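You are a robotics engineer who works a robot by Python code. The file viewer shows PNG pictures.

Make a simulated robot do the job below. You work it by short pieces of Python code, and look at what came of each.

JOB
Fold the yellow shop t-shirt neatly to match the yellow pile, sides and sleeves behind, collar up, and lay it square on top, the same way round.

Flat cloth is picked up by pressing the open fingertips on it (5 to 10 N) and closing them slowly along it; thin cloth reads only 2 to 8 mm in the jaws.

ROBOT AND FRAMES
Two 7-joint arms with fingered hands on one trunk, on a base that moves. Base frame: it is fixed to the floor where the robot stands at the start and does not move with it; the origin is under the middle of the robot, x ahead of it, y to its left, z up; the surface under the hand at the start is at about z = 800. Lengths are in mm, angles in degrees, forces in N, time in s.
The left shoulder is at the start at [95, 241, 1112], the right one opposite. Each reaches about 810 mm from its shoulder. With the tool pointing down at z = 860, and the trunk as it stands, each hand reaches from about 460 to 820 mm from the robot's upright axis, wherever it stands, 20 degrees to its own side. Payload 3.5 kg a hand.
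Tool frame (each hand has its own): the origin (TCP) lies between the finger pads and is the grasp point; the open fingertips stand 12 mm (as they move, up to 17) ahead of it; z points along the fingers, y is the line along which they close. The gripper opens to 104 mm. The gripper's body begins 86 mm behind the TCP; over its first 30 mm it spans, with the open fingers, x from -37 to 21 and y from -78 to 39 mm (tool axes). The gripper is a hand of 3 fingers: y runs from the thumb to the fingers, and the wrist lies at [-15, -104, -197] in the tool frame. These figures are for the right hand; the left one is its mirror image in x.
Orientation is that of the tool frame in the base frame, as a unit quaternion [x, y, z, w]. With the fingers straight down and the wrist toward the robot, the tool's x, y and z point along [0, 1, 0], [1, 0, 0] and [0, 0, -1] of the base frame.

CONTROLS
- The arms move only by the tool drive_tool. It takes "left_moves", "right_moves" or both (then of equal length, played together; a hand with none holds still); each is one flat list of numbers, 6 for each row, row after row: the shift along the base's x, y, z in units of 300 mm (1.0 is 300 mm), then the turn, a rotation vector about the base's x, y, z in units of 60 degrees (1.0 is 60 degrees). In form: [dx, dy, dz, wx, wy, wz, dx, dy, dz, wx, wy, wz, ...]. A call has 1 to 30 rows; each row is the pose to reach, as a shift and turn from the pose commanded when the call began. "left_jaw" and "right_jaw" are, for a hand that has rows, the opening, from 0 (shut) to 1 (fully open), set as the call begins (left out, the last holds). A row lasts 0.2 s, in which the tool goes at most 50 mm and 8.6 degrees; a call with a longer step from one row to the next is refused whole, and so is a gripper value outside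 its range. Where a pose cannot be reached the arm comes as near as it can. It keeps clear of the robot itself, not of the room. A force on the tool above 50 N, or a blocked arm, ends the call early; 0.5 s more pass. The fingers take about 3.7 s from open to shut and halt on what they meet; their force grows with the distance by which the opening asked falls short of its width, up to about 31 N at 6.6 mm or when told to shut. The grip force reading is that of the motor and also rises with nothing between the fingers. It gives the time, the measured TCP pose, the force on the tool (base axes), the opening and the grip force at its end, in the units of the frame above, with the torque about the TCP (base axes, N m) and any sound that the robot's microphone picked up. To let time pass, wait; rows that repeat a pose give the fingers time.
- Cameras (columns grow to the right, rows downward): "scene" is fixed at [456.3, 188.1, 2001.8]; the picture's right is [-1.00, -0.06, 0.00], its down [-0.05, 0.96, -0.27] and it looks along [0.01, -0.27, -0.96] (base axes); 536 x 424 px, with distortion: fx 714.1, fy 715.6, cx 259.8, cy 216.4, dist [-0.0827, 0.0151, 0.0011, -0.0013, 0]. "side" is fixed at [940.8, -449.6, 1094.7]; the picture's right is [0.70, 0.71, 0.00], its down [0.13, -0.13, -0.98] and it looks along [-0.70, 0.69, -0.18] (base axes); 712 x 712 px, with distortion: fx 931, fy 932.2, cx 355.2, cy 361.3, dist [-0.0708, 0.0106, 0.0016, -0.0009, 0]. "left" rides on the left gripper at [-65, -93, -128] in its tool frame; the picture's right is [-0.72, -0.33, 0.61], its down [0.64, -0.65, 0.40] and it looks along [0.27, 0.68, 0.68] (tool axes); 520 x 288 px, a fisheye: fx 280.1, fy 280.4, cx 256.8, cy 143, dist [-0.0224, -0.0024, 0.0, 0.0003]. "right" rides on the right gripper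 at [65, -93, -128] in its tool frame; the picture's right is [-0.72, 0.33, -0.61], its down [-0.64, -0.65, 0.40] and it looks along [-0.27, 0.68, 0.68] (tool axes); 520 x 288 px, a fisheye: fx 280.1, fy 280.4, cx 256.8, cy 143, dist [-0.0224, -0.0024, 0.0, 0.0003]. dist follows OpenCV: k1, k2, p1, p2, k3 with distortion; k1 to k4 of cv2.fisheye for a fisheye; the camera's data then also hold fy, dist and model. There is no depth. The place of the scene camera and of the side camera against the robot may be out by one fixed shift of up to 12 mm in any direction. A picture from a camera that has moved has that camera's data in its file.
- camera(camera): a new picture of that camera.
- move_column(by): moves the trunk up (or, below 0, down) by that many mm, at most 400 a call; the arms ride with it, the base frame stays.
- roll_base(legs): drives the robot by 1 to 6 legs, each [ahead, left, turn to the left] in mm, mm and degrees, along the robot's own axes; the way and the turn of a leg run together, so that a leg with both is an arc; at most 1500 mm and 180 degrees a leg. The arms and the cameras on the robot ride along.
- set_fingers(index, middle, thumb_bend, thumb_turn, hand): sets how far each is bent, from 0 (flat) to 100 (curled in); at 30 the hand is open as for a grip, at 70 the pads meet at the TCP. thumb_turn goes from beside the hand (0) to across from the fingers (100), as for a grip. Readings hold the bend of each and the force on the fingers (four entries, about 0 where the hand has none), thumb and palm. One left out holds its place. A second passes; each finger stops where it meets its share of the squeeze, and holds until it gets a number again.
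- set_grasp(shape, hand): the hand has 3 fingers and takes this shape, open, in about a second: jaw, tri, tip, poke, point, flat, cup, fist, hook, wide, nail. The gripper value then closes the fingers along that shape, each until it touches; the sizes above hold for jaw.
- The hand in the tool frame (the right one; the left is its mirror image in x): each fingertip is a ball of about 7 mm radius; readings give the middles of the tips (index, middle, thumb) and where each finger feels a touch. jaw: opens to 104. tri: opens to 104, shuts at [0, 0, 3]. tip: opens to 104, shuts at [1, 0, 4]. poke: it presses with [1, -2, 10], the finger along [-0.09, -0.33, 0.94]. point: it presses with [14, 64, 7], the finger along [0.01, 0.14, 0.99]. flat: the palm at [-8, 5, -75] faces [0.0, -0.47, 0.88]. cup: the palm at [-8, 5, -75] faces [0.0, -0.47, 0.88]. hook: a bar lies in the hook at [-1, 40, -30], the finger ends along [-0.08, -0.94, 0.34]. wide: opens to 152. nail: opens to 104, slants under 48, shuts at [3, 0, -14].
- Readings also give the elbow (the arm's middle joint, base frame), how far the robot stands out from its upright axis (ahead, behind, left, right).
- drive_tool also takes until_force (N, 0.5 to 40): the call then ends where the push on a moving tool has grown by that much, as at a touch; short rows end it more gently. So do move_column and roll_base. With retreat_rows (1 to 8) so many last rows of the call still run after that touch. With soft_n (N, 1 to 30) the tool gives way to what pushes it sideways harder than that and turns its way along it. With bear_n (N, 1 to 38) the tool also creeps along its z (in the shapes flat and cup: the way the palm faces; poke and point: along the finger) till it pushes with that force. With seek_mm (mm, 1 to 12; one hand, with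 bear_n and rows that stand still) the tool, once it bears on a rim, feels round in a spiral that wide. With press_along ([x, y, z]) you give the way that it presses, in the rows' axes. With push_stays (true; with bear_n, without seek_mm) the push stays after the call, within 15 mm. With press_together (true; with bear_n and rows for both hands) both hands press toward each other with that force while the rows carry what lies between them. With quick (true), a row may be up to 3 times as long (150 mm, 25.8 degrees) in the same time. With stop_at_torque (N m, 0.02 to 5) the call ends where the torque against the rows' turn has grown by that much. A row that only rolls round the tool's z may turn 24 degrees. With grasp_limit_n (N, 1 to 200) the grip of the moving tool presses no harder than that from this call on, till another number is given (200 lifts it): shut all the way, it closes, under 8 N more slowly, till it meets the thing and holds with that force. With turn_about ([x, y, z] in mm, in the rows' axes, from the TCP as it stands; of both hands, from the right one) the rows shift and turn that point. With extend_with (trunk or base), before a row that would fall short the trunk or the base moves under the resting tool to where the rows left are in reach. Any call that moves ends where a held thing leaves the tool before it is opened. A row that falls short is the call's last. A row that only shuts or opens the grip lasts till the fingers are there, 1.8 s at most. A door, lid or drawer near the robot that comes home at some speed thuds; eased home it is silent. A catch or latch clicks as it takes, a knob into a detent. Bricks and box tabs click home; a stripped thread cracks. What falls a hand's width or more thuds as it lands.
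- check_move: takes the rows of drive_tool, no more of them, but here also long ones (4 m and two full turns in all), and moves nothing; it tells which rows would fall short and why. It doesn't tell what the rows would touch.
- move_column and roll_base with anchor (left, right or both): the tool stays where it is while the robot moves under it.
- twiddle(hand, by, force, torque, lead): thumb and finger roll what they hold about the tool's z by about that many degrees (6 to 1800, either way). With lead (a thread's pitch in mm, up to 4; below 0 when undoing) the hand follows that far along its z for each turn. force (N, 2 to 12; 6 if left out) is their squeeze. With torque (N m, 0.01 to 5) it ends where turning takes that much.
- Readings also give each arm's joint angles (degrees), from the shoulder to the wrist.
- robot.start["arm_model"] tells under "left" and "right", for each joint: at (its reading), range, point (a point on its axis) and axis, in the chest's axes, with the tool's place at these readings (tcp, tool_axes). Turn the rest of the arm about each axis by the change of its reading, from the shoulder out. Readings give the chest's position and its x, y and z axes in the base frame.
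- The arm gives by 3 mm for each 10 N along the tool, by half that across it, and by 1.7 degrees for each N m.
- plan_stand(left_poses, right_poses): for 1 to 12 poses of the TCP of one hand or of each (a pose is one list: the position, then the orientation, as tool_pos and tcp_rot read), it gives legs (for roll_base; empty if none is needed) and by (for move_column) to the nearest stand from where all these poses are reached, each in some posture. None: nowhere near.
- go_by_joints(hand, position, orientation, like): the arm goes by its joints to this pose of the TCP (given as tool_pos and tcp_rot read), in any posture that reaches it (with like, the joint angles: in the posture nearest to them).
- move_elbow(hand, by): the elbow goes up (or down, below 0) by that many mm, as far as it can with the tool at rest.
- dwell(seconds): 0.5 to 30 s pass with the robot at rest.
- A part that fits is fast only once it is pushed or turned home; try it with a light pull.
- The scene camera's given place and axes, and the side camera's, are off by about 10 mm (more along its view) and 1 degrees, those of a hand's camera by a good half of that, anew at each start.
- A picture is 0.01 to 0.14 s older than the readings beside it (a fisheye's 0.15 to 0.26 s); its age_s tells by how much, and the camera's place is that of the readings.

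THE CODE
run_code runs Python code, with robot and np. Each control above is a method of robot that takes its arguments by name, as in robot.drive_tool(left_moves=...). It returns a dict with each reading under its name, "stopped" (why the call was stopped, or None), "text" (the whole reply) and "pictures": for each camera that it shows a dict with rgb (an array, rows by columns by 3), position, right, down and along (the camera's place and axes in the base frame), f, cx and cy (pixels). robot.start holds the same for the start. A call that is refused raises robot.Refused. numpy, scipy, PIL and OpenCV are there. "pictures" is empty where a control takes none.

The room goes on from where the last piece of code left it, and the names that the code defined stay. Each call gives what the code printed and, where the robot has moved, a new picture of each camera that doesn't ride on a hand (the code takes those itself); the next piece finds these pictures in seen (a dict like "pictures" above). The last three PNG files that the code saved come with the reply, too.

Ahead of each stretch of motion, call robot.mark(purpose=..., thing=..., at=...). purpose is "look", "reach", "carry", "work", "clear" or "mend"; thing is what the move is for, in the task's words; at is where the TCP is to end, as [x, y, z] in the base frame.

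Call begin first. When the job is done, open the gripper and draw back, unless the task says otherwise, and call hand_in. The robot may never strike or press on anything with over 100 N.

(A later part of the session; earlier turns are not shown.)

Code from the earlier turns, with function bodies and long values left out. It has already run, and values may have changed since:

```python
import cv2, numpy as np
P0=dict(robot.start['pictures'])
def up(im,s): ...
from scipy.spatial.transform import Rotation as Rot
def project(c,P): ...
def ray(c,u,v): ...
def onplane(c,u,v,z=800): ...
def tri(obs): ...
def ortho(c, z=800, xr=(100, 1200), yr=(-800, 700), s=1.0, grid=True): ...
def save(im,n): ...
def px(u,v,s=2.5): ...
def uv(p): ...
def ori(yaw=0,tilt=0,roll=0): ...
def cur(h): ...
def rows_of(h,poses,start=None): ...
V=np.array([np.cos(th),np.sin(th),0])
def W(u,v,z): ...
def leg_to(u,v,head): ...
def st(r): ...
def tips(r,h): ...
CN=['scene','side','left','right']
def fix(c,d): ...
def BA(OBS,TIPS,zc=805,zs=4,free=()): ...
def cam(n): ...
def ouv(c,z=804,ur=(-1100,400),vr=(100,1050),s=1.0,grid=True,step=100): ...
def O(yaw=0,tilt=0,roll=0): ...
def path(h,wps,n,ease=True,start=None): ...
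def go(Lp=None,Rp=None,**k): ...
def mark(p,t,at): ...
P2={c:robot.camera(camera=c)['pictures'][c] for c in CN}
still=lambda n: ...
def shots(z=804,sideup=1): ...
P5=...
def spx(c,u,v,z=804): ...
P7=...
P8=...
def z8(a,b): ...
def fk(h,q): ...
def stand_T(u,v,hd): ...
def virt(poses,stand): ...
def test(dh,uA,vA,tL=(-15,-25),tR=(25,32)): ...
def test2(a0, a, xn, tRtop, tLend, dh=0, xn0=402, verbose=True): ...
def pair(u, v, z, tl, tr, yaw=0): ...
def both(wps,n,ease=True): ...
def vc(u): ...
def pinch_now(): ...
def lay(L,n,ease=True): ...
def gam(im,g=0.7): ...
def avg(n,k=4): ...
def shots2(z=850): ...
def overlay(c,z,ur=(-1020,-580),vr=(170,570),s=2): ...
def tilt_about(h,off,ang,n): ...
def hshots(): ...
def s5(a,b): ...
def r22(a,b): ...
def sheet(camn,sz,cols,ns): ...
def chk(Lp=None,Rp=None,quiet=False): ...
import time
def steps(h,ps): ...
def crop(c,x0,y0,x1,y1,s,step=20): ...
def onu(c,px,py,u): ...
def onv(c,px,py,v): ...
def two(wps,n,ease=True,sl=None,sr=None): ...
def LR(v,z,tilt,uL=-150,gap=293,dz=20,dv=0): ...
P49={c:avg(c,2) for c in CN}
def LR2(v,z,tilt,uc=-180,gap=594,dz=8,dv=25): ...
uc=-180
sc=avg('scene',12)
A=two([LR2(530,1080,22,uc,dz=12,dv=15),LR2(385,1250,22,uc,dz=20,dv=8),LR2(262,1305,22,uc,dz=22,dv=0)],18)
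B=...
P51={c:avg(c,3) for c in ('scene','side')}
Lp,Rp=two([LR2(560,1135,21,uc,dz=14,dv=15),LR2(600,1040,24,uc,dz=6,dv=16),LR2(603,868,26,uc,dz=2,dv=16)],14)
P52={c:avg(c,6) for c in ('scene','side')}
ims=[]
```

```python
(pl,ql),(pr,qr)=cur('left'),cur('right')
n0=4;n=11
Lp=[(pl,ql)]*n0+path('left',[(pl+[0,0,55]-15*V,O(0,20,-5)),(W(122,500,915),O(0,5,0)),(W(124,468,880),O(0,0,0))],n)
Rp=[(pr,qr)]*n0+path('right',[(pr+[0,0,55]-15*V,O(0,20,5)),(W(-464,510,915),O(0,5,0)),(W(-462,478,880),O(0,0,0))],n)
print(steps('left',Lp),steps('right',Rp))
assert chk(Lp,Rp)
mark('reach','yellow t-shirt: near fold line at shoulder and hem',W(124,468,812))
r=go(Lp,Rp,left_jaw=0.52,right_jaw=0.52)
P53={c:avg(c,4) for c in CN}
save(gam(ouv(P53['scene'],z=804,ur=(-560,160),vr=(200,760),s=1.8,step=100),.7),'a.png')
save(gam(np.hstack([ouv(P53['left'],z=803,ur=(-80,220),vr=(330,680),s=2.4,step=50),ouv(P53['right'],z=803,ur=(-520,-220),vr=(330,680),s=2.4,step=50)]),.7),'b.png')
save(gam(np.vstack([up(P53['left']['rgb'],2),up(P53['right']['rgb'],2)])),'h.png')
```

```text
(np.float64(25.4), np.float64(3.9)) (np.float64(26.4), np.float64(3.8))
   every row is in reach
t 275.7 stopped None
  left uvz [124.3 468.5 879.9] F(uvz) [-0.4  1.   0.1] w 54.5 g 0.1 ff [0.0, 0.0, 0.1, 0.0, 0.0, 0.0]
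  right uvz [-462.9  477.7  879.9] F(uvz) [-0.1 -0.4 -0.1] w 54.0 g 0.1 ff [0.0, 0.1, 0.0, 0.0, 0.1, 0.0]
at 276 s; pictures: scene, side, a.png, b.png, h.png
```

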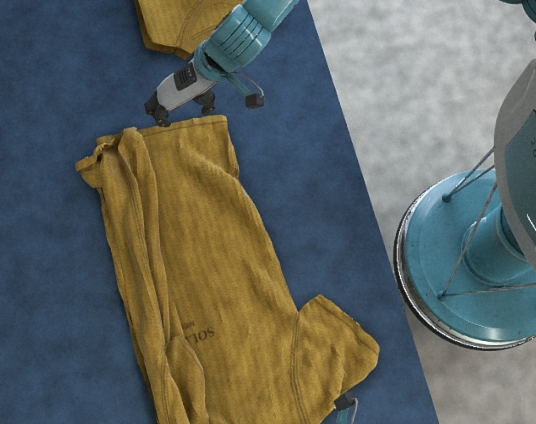

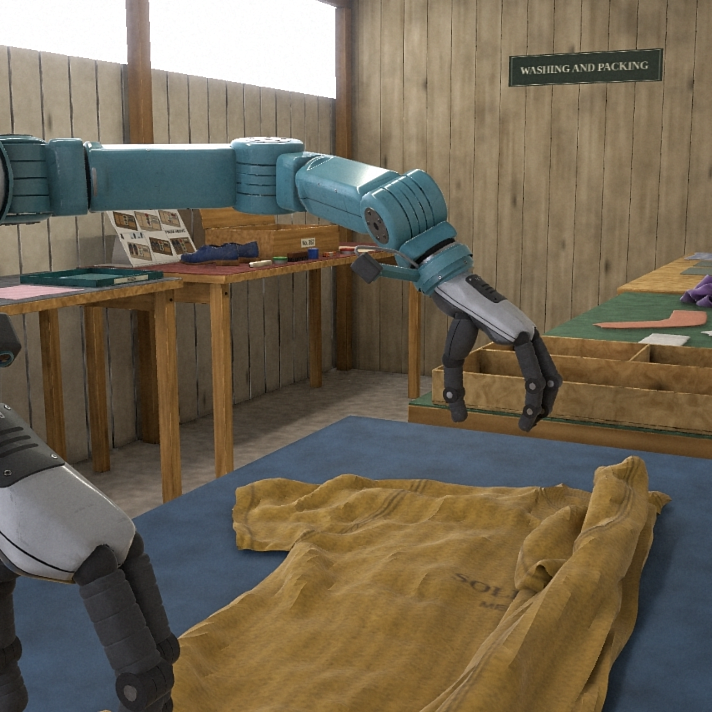

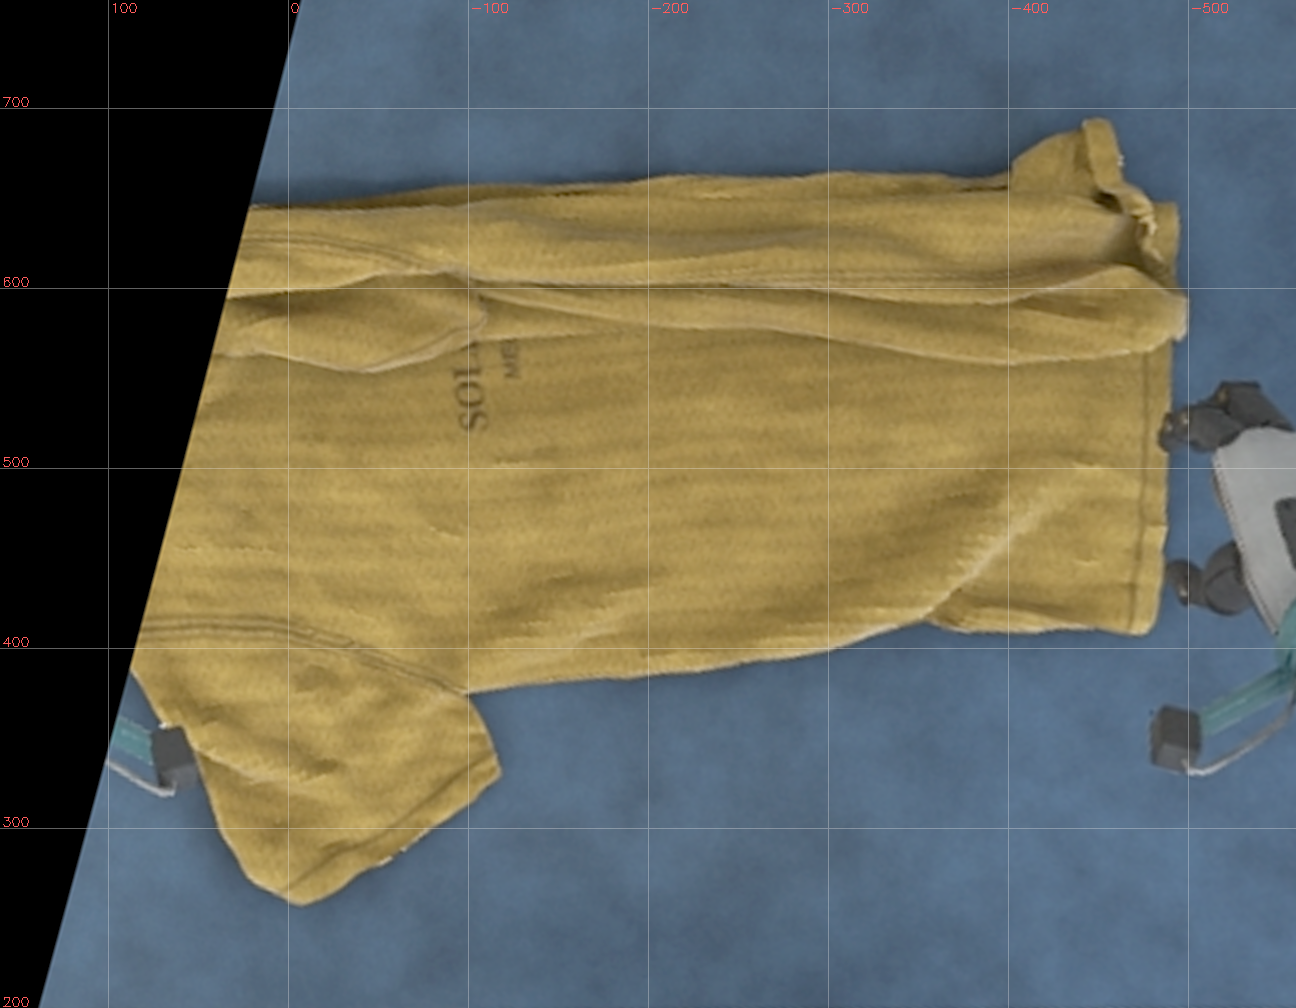

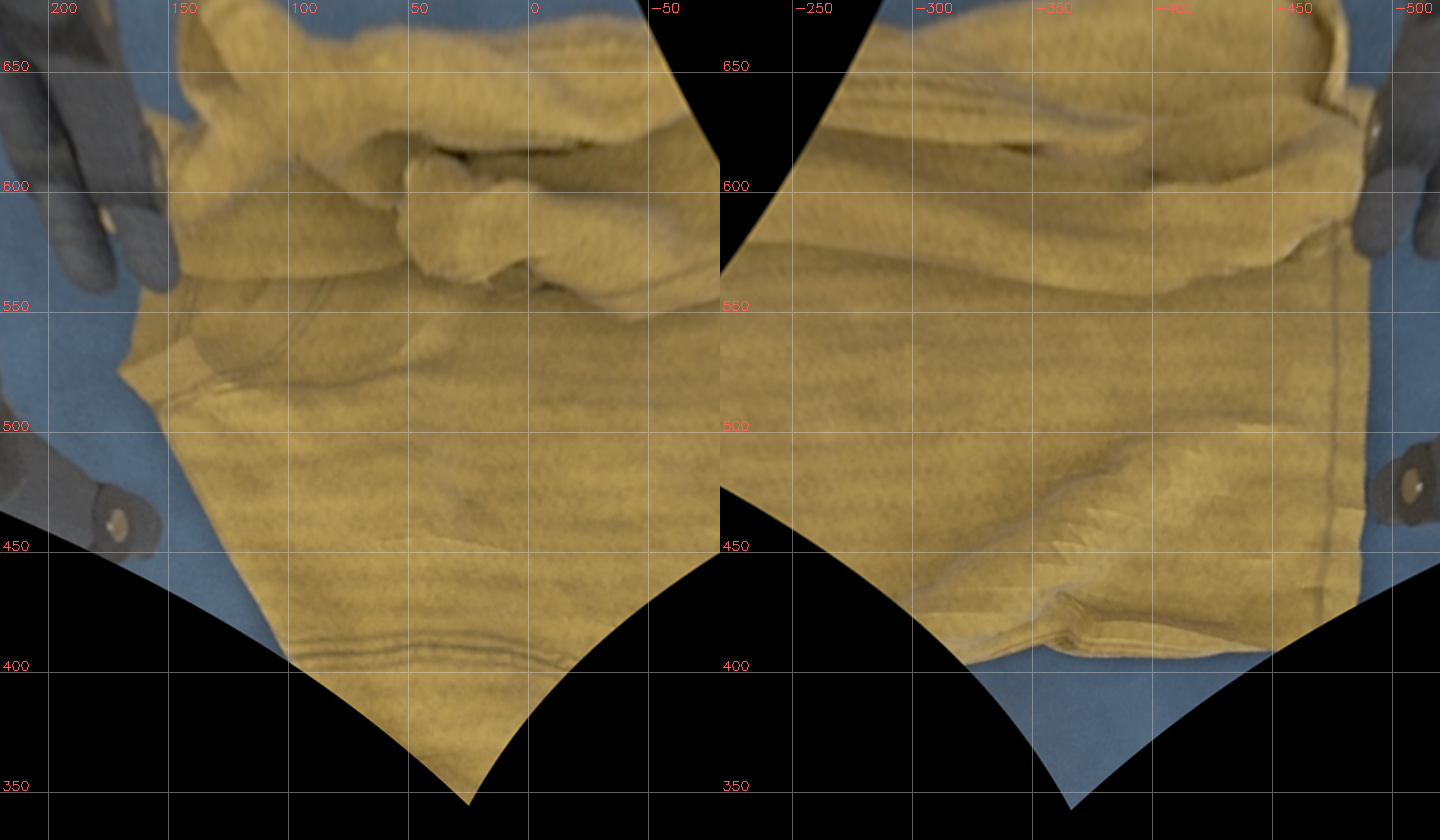

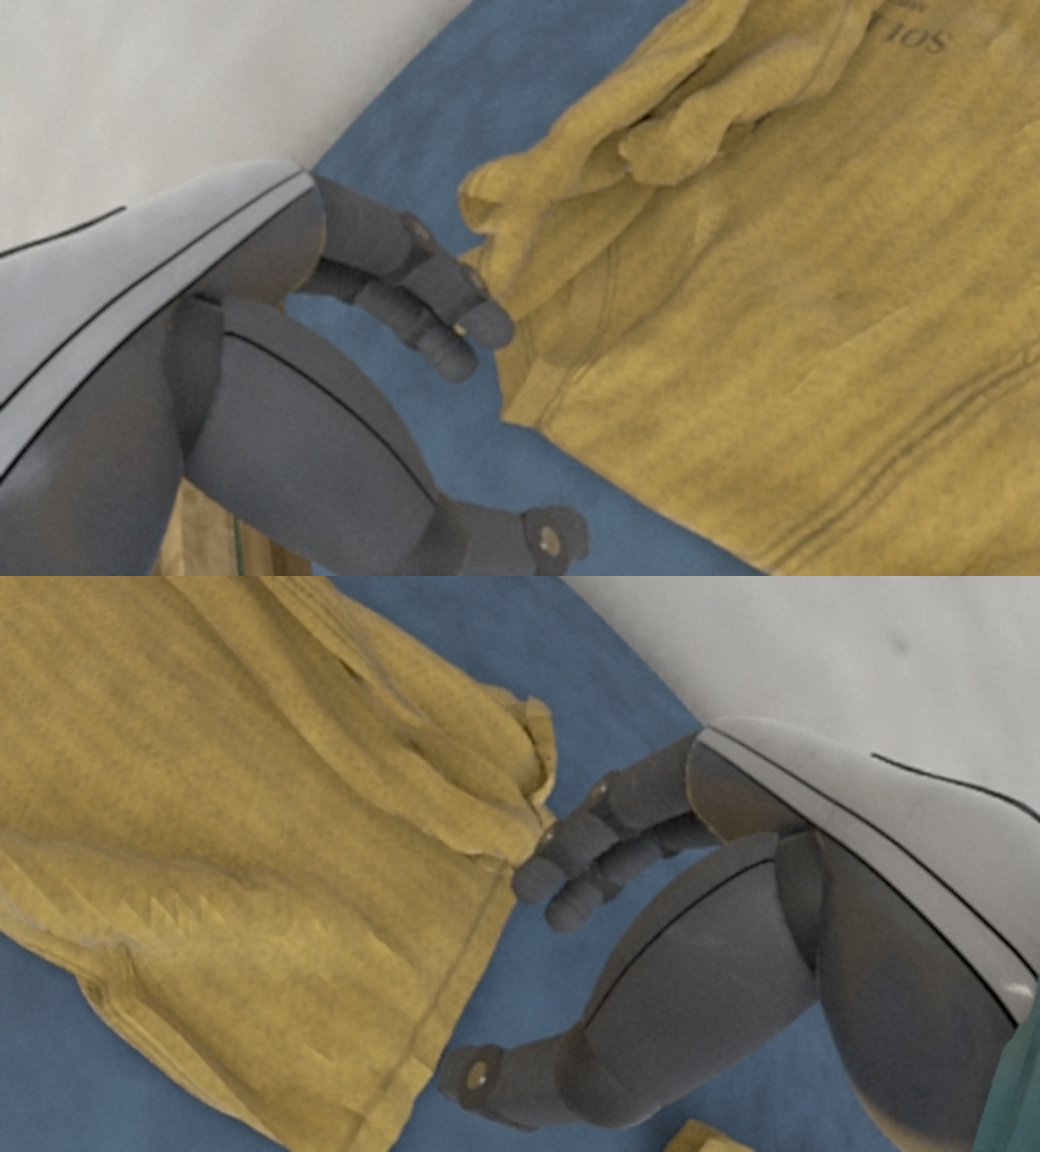

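```python
sc=avg('scene',24)
im=ouv(sc,z=805,ur=(-520,60),vr=(360,600),s=2.4,grid=False).astype(np.float32).mean(2)
hp=cv2.GaussianBlur(im,(0,0),sigmaX=14,sigmaY=1.5)-cv2.GaussianBlur(im,(0,0),sigmaX=14,sigmaY=14)
o=np.clip(128+hp*28,0,255).astype(np.uint8);o=cv2.cvtColor(o,cv2.COLOR_GRAY2RGB)
for v in range(400,600,50): cv2.putText(o,str(v),(2,int((600-v)*2.4)+4),0,0.5,(255,0,0),1);cv2.line(o,(1370,int((600-v)*2.4)),(1392,int((600-v)*2.4)),(255,0,0),1)
for u in range(0,-520,-100): cv2.putText(o,str(u),(int((60-u)*2.4),14),0,0.5,(255,0,0),1)
save(np.vstack([o,gam(ouv(sc,z=805,ur=(-520,60),vr=(360,600),s=2.4,step=50),.7)]),'a.png')
rr=avg('right',8);save(crop(rr,0,130,260,288,5),'b.png')
```

```text
at 276 s; pictures: a.png, b.png
```

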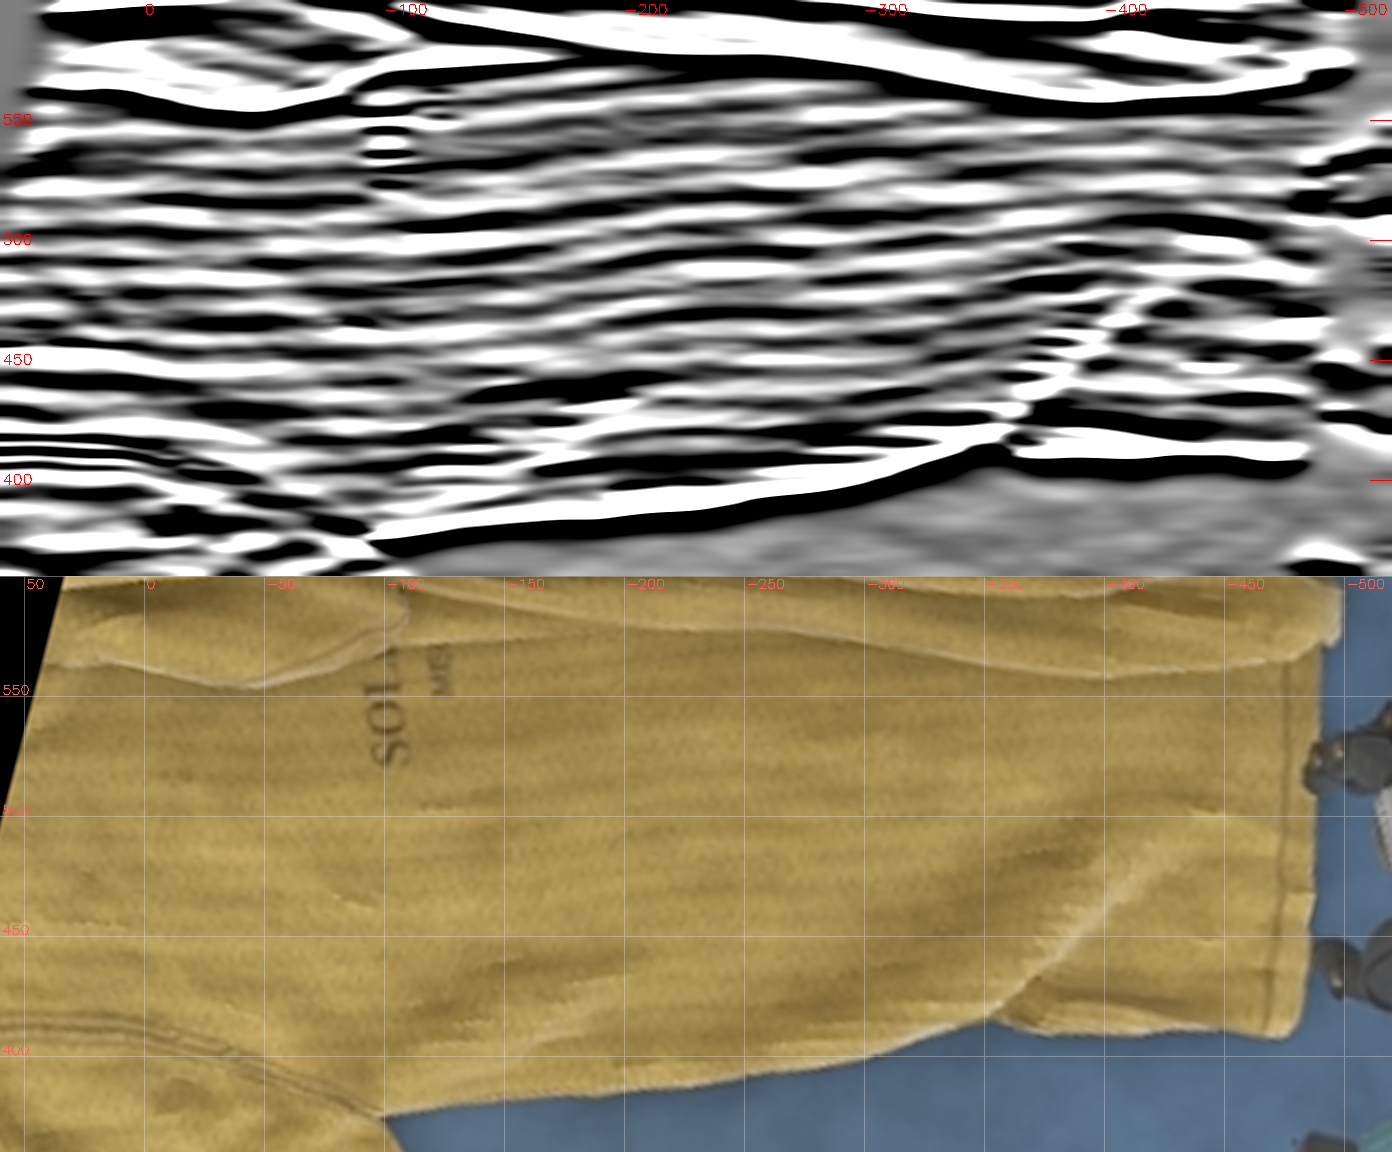

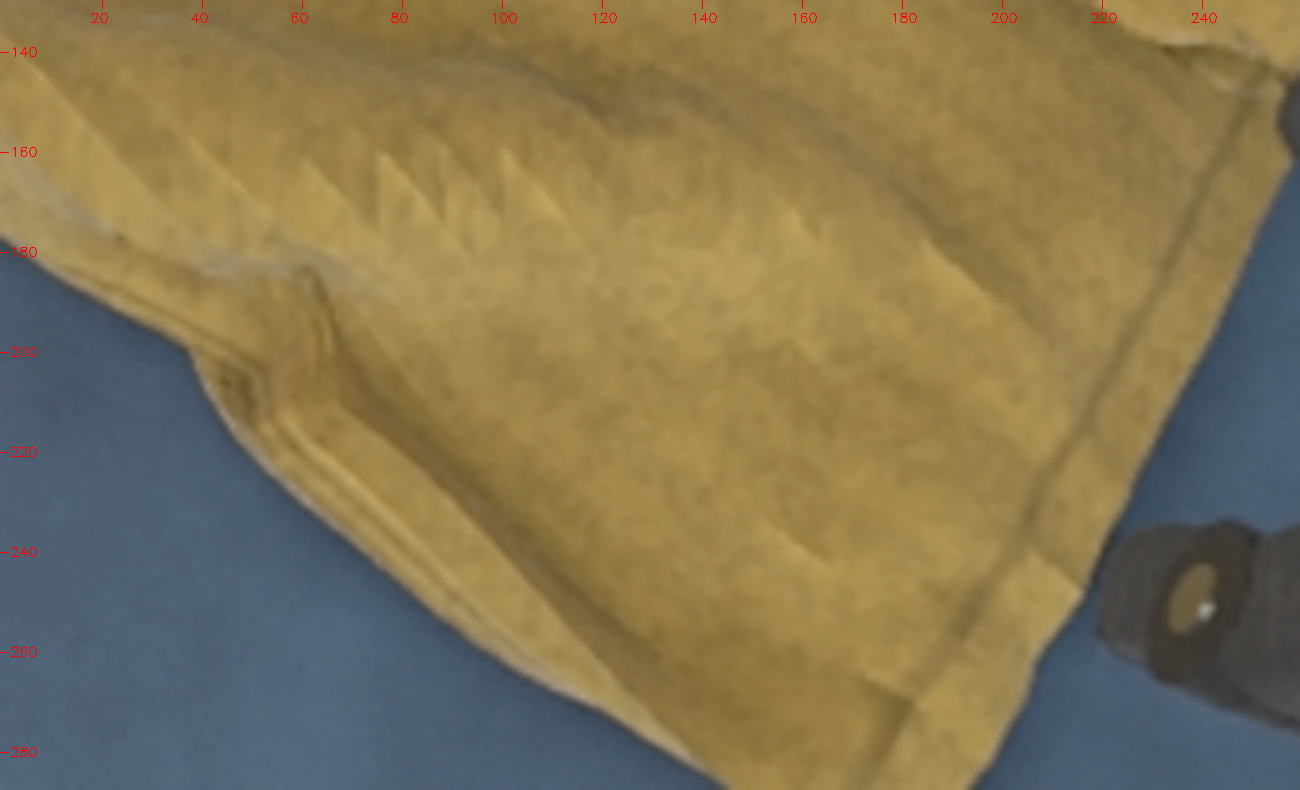

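```python
Lp,Rp=two([((W(114,466,816),O(0,0,0)),(W(-468,502,817),O(0,0,0)))],5)
mark('reach','yellow t-shirt: near fold line at shoulder and hem',W(114,466,812))
r=go(Lp,Rp)
r=st(robot.drive_tool(left_moves=still(3),right_moves=still(3),bear_n=7))
r=st(robot.drive_tool(left_moves=still(9),right_moves=still(9),left_jaw=0.0,right_jaw=0.0,bear_n=7))
print(r['left_fingertips'],r['right_fingertips'])
P54={c:cam(c) for c in CN}
save(gam(np.vstack([up(P54['left']['rgb'],2),up(P54['right']['rgb'],2)])),'h.png')
```

```text
t 277.1 stopped None
  left uvz [113.3 465.6 815.6] F(uvz) [-0.   0.7  0.4] w 54.5 g 0.1 ff [0.0, 0.0, 0.0, 0.0, 0.1, 0.1]
  right uvz [-467.7  502.4  816.7] F(uvz) [-0.5 -0.7 -0.4] w 54.0 g 0.1 ff [0.1, 0.0, 0.1, 0.0, 0.0, 0.0]
t 278.3 stopped None
  left uvz [113.2 466.6 812.1] F(uvz) [-0.  -0.5  7.1] w 53.6 g 0.0 ff [0.0, 0.0, 0.0, 0.1, 0.0, 0.0]
  right uvz [-467.5  502.3  812.6] F(uvz) [-0.9 -0.1  6.5] w 54.0 g 0.1 ff [0.1, 0.1, 0.1, 0.1, 0.1, 0.0]
t 282.8 stopped None
  left uvz [113.1 467.1 813. ] F(uvz) [-0.2  1.3  7.4] w 0.0 g 31.5 ff [0.1, 0.1, 0.0, 0.0, 0.0, 0.0]
  right uvz [-467.2  502.1  812.9] F(uvz) [ 0.  -1.7  6.4] w 0.0 g 29.9 ff [0.0, 0.1, 0.0, 0.0, 0.0, 0.0]
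[[-5.9, 6.3, 5.1], [12.7, 5.9, 4.0], [0.0, -9.5, 4.1]] [[6.7, 0.0, 2.4], [-10.4, -1.2, 2.7], [0.8, -9.7, 3.2]]
at 283 s; pictures: scene, side, h.png
```

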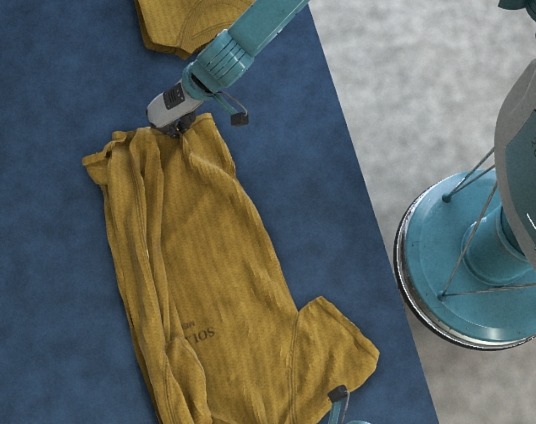

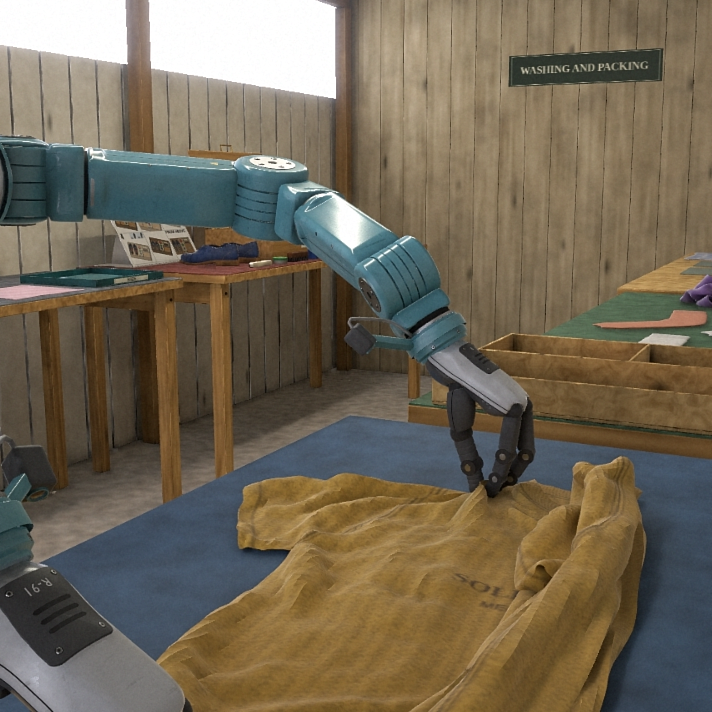

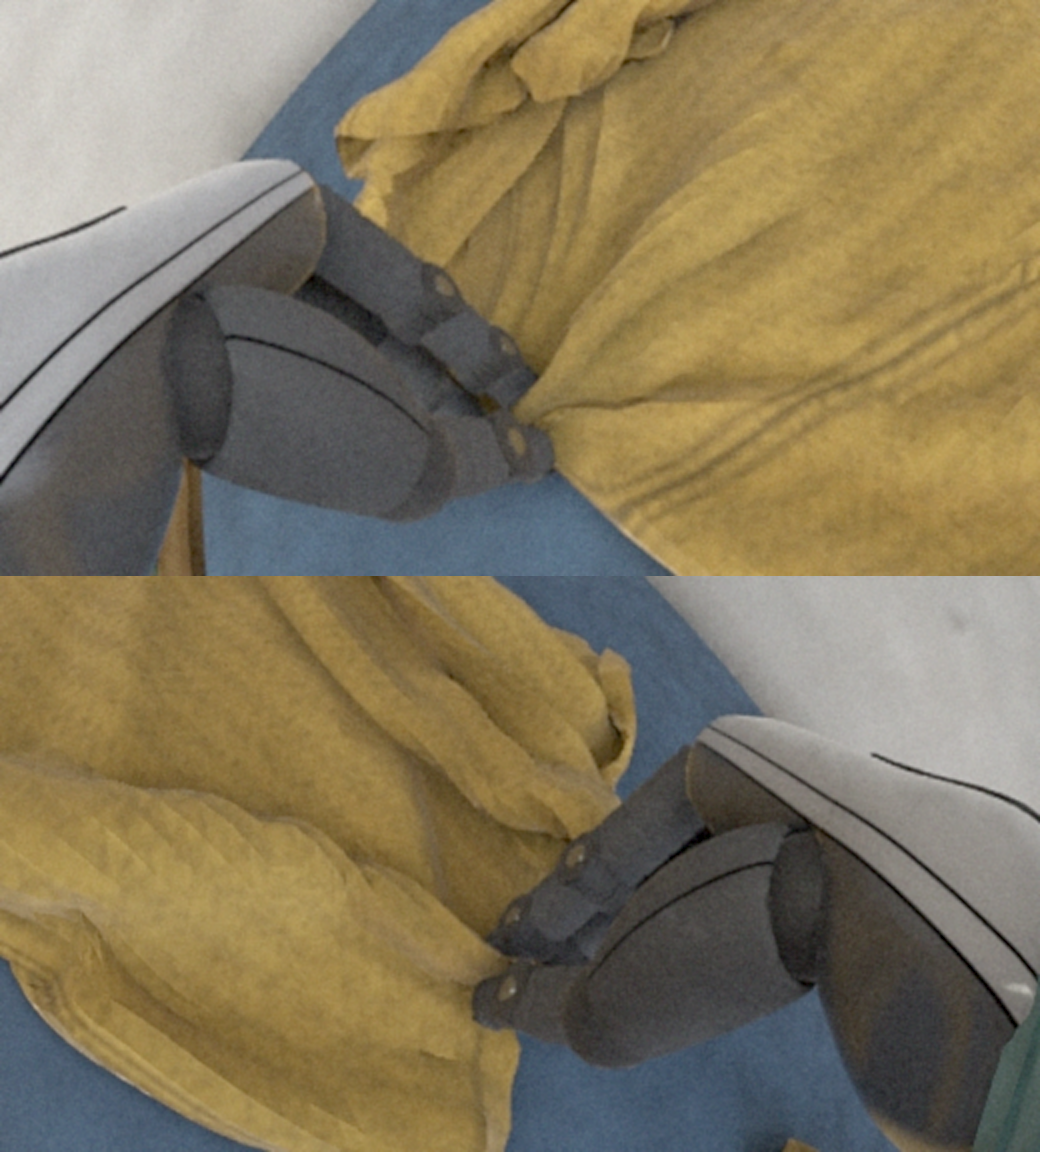

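```python
def toolpose(c,h):
    cN=P54[h];p,q=cur(h)
    Rn=np.array([cN['right'],cN['down'],cN['along']]).T;Rc=np.array([c['right'],c['down'],c['along']]).T
    D=Rc@np.linalg.inv(Rn)
    return c['position']+D@(p-cN['position']),Rot.from_matrix(D)*q
for nm in ('P3','P4','P5','P6','P7','P8','P9'):
    o=[]
    for h in ('left','right'):
        p,q=toolpose(globals()[nm][h],h);zz=uv(q.apply([0,0,1])*1000)
        o.append((uv(p),round(np.degrees(np.arctan2(zz[1],-zz[2]))),round(np.degrees(np.arctan2(zz[0],-zz[2])))))
    print(nm,o)
save(np.hstack([gam(P7['side']['rgb']),gam(P8['side']['rgb'])]),'a.png')
save(np.hstack([gam(ouv(globals()[nm]['scene'],z=806,ur=(-600,140),vr=(250,800),s=1.0,step=50),.7) for nm in ('P7','P8')]),'b.png')
```

```text
P3 [(array([130.4, 424. , 813.2]), 0, 0), (array([-493.1,  423.4,  813.6]), 0, 0)]
P4 [(array([131.2, 430. , 995.4]), 12, 0), (array([-494.7,  429.7,  995.2]), 12, 0)]
P5 [(array([ 133.4,  334.9, 1360.2]), 35, 0), (array([-496.3,  335.6, 1359.6]), 35, 0)]
P6 [(array([ 134.8,  690.1, 1030.4]), 30, 0), (array([-497.3,  689.5, 1030.1]), 30, 0)]
P7 [(array([134.6, 435.5, 865.7]), 32, 0), (array([-497.5,  434.3,  865.2]), 32, -1)]
P8 [(array([134.3, 363.6, 823.3]), 35, 0), (array([-497.6,  364.6,  822.8]), 35, 0)]
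P9 [(array([135.6, 333.1, 845.6]), 33, 0), (array([-496.6,  330.3,  855.8]), 32, 1)]
at 283 s; pictures: a.png, b.png
```

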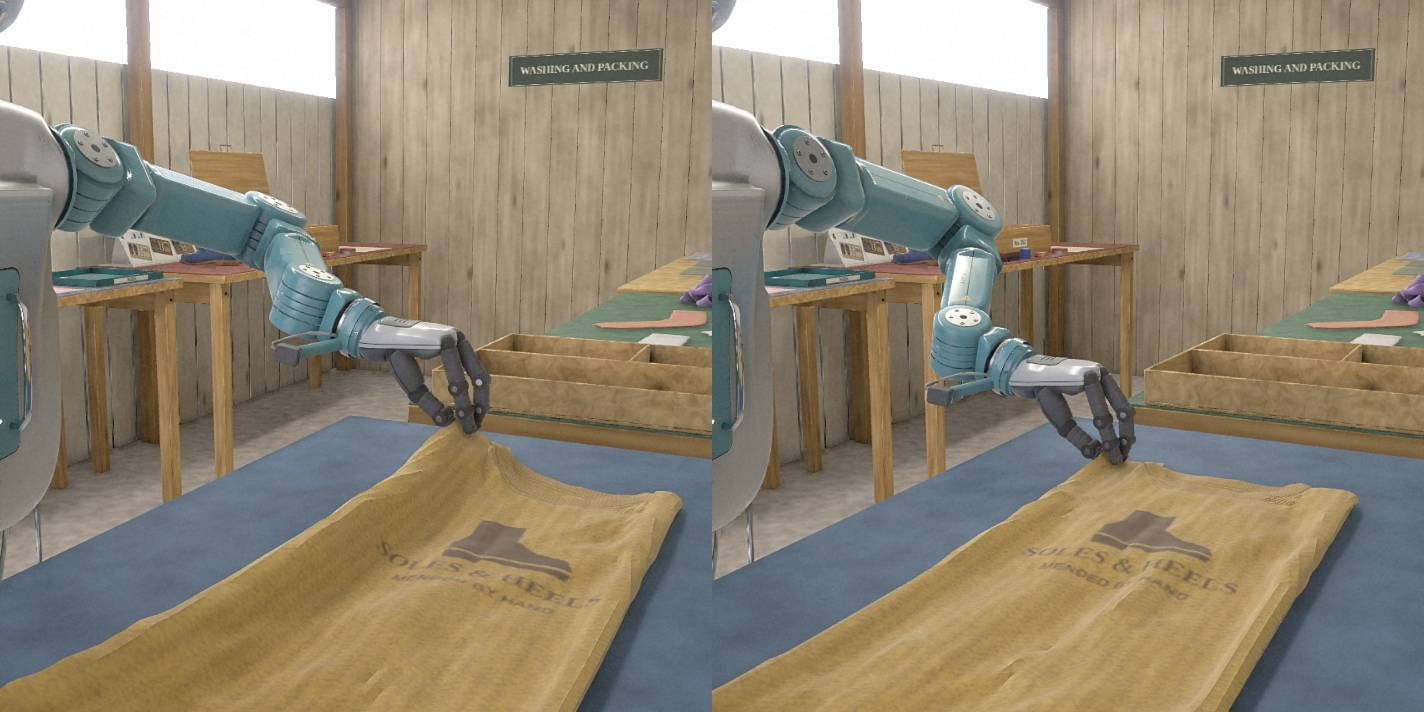

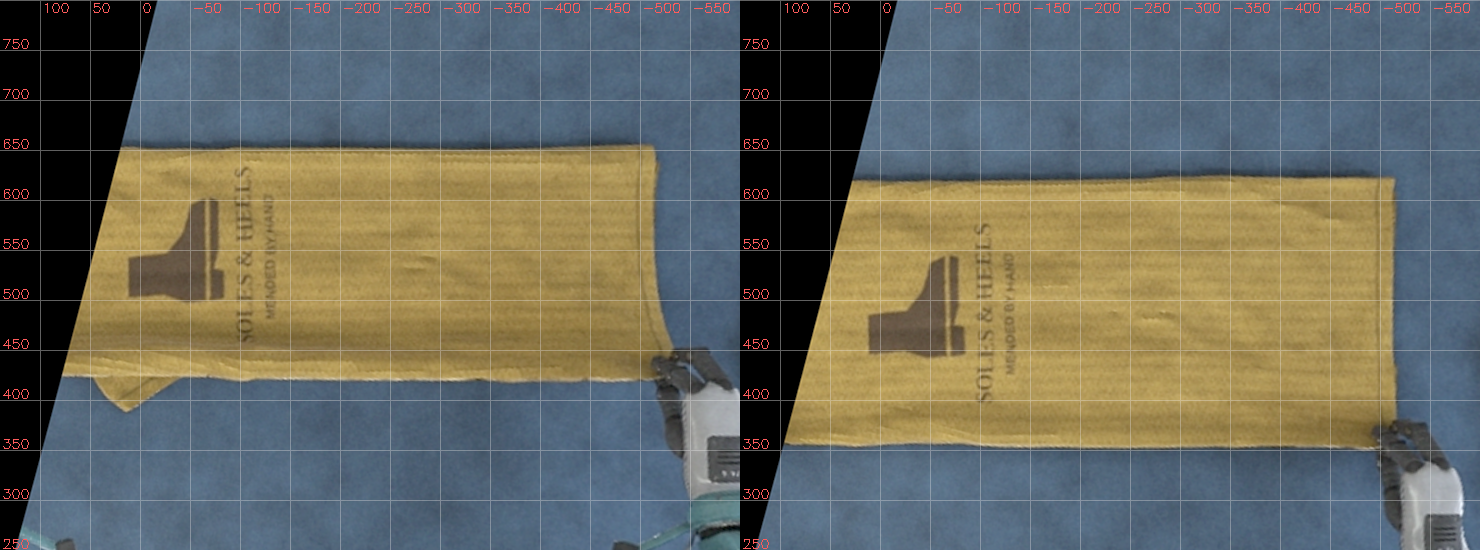

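```python
def LR3(v,z,tilt,gap=603,uc=-177,dv=0,dz=0):
    return (W(uc+gap/2,v,z),O(0,tilt,0)),(W(uc-gap/2,v+dv,z+dz),O(0,tilt,0))
Lp,Rp=two([LR3(468,900,5,590,dv=28),LR3(475,1040,14,598,dv=15),LR3(400,1250,27,602,dv=4),LR3(258,1362,35,603)],20)
print(steps('left',Lp),steps('right',Rp))
assert chk(Lp,Rp)
mark('work','yellow t-shirt: fold both sides and sleeves behind',W(125,279,823))
r=go(Lp,Rp)
time.sleep(1.0)
P55={c:avg(c,2) for c in CN}
save(gam(up(P55['scene']['rgb'],2)),'a.png')
save(gam(np.vstack([up(P55['left']['rgb'],2),up(P55['right']['rgb'],2)])),'h.png')
save(np.hstack([gam(P55['side']['rgb']),gam(P5['side']['rgb'])]),'b.png')
```

```text
(np.float64(41.6), np.float64(2.4)) (np.float64(41.9), np.float64(2.4))
   every row is in reach
t 287.3 stopped None
  left uvz [ 124.9  256.2 1356.4] F(uvz) [-0.6  1.5 -1.2] w 0.0 g 30.7 ff [0.0, 0.0, 0.0, 0.0, 0.0, 0.0]
  right uvz [-478.7  257.7 1357.7] F(uvz) [ 2.4  1.6 -3.4] w 0.0 g 31.4 ff [0.0, 0.0, 0.0, 0.0, 0.1, 0.0]
at 290 s; pictures: scene, side, a.png, h.png, b.png
```

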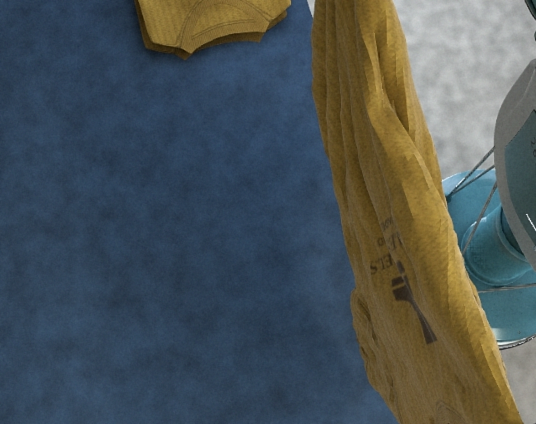

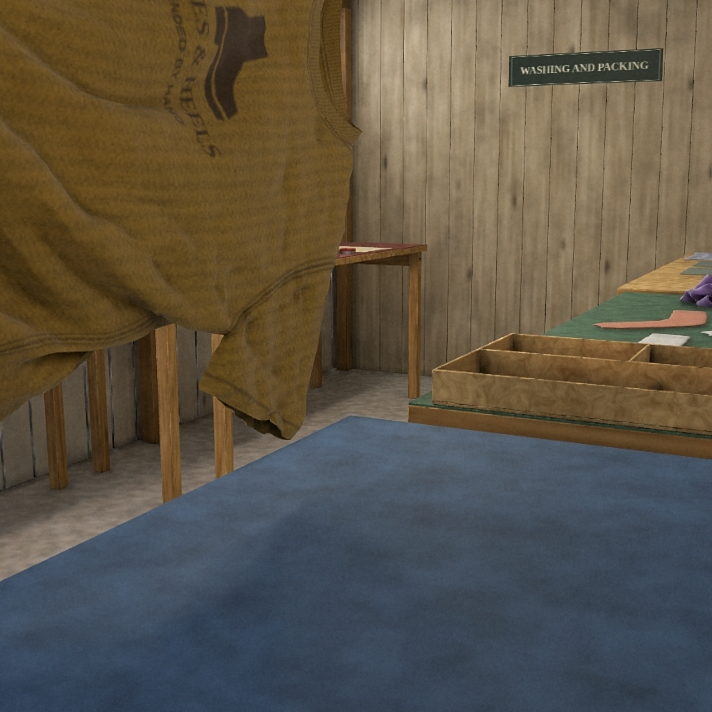

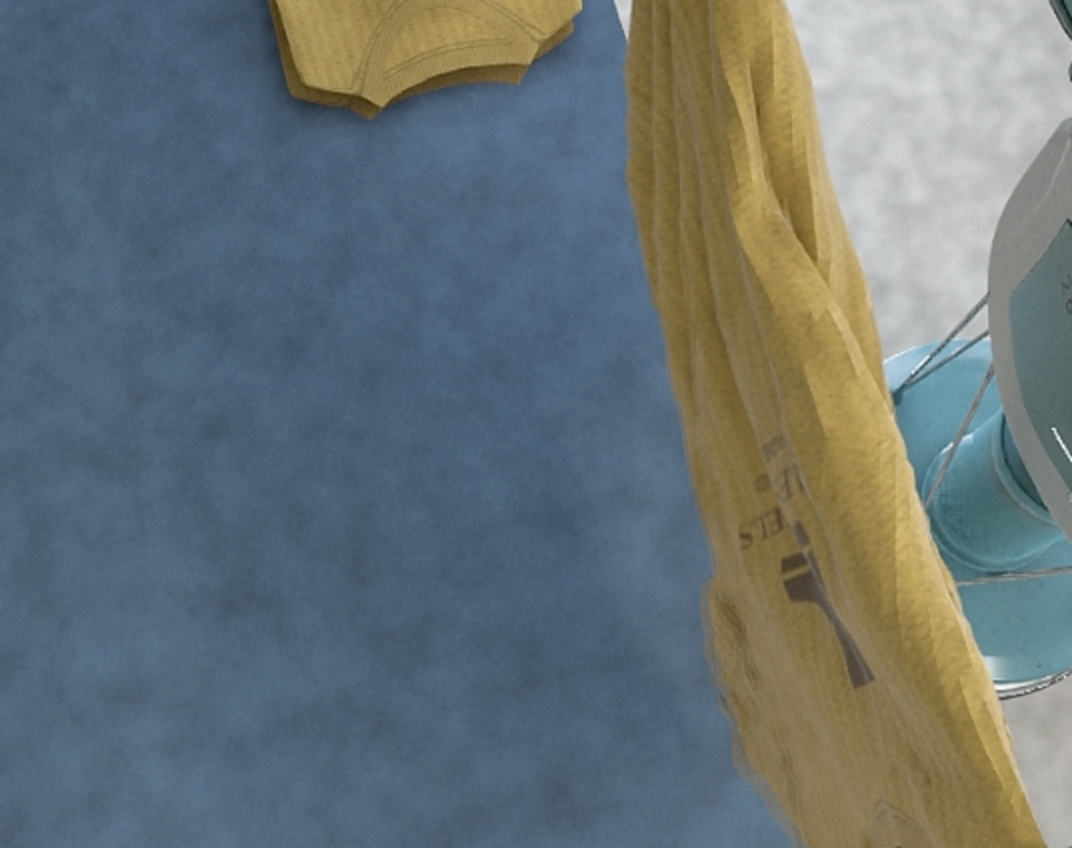

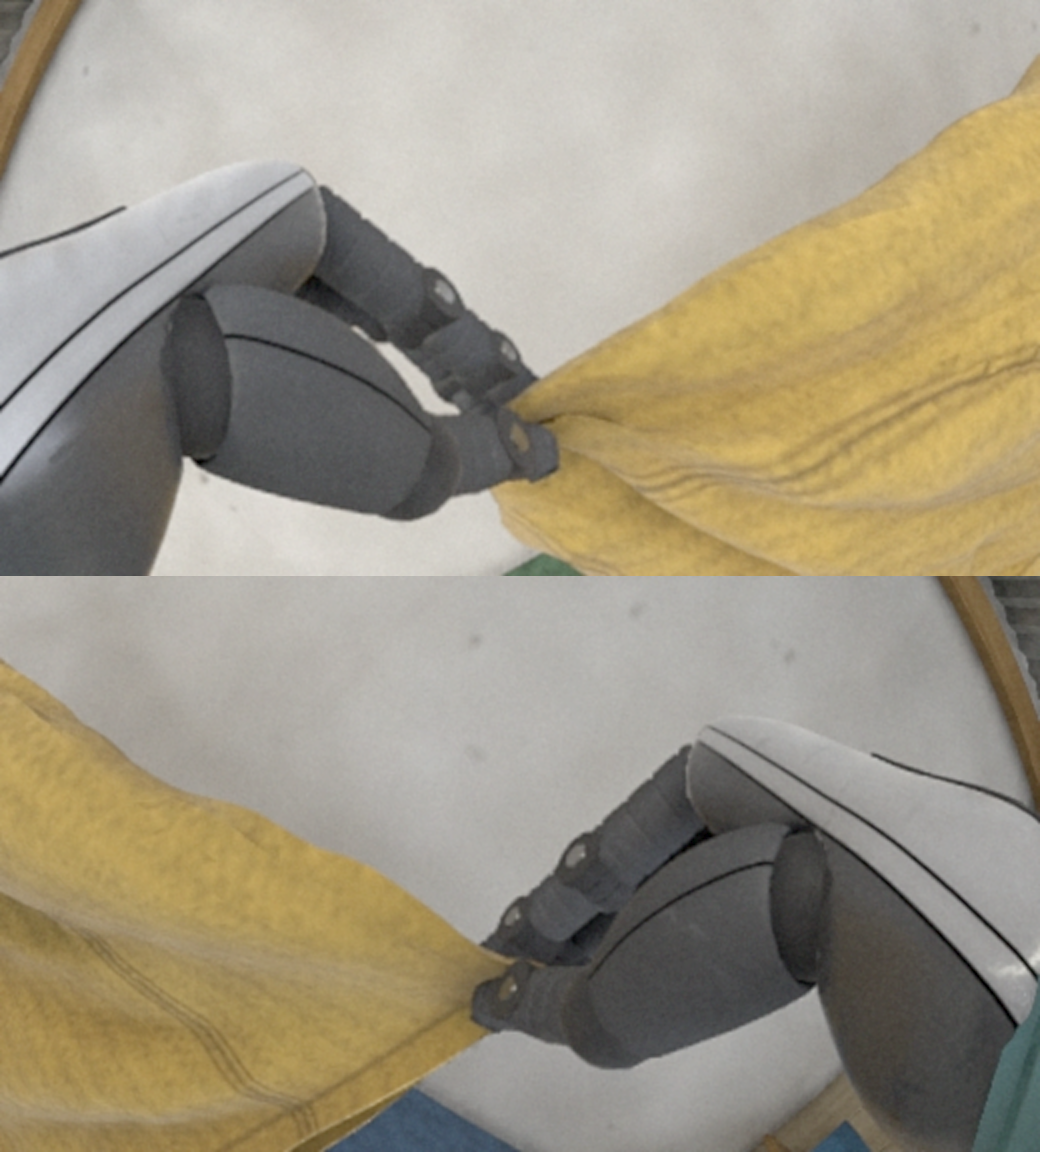

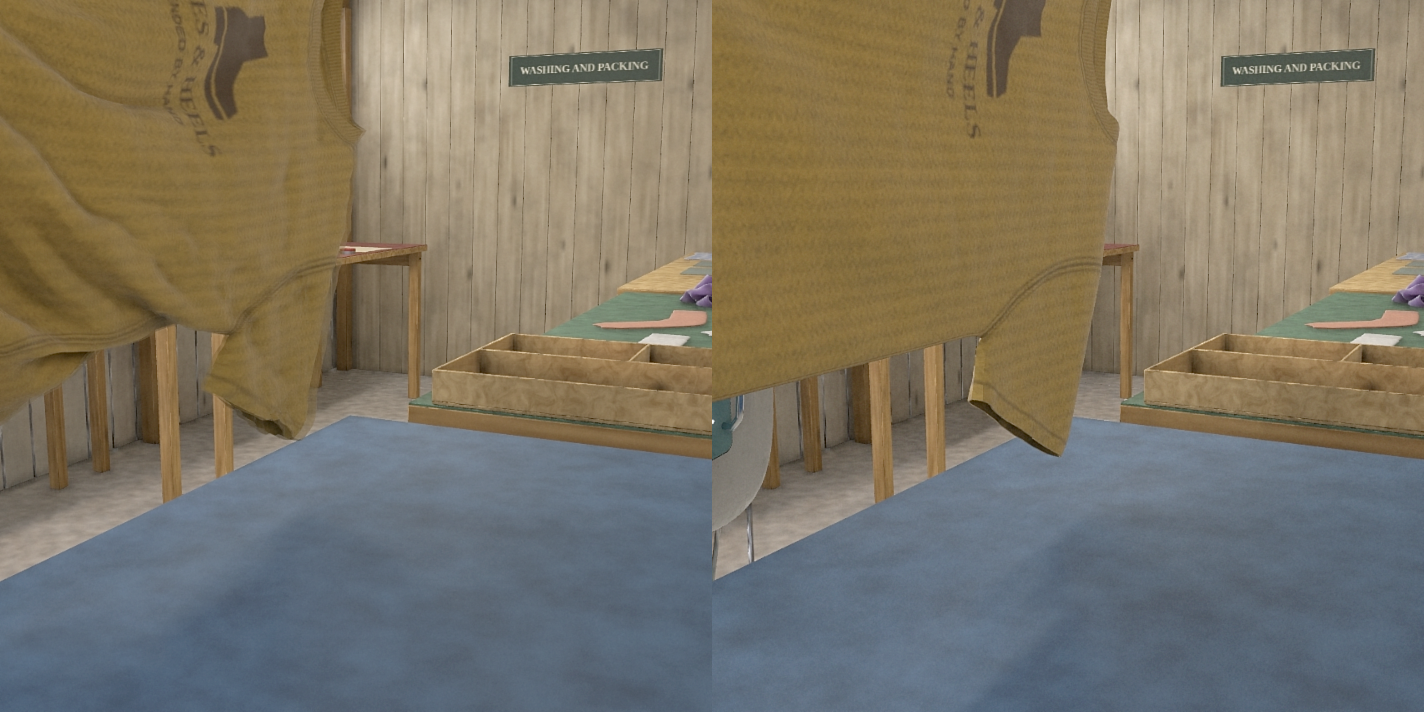

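```python
Lp,Rp=two([LR3(290,1325,34,618),LR3(420,1205,32,622),LR3(605,1030,30,622)],17)
print(steps('left',Lp),steps('right',Rp))
assert chk(Lp,Rp)
r=go(Lp,Rp)
P56={c:avg(c,3) for c in CN}
save(gam(ouv(P56['scene'],z=804,ur=(-600,160),vr=(200,760),s=1.7,step=100),.7),'a.png')
save(gam(up(P56['side']['rgb'],1.4)),'b.png')
```

```text
(np.float64(35.1), np.float64(0.4)) (np.float64(35.1), np.float64(0.4))
   every row is in reach
t 294.1 stopped None
  left uvz [ 133.6  605.4 1029.8] F(uvz) [-0.   1.4 -0.6] w 0.0 g 31.3 ff [0.1, 0.0, 0.0, 0.0, 0.0, 0.1]
  right uvz [-488.1  605.4 1029.7] F(uvz) [ 2.   1.1 -2.7] w 0.0 g 31.2 ff [0.0, 0.0, 0.0, 0.0, 0.0, 0.0]
at 295 s; pictures: scene, side, a.png, b.png
```

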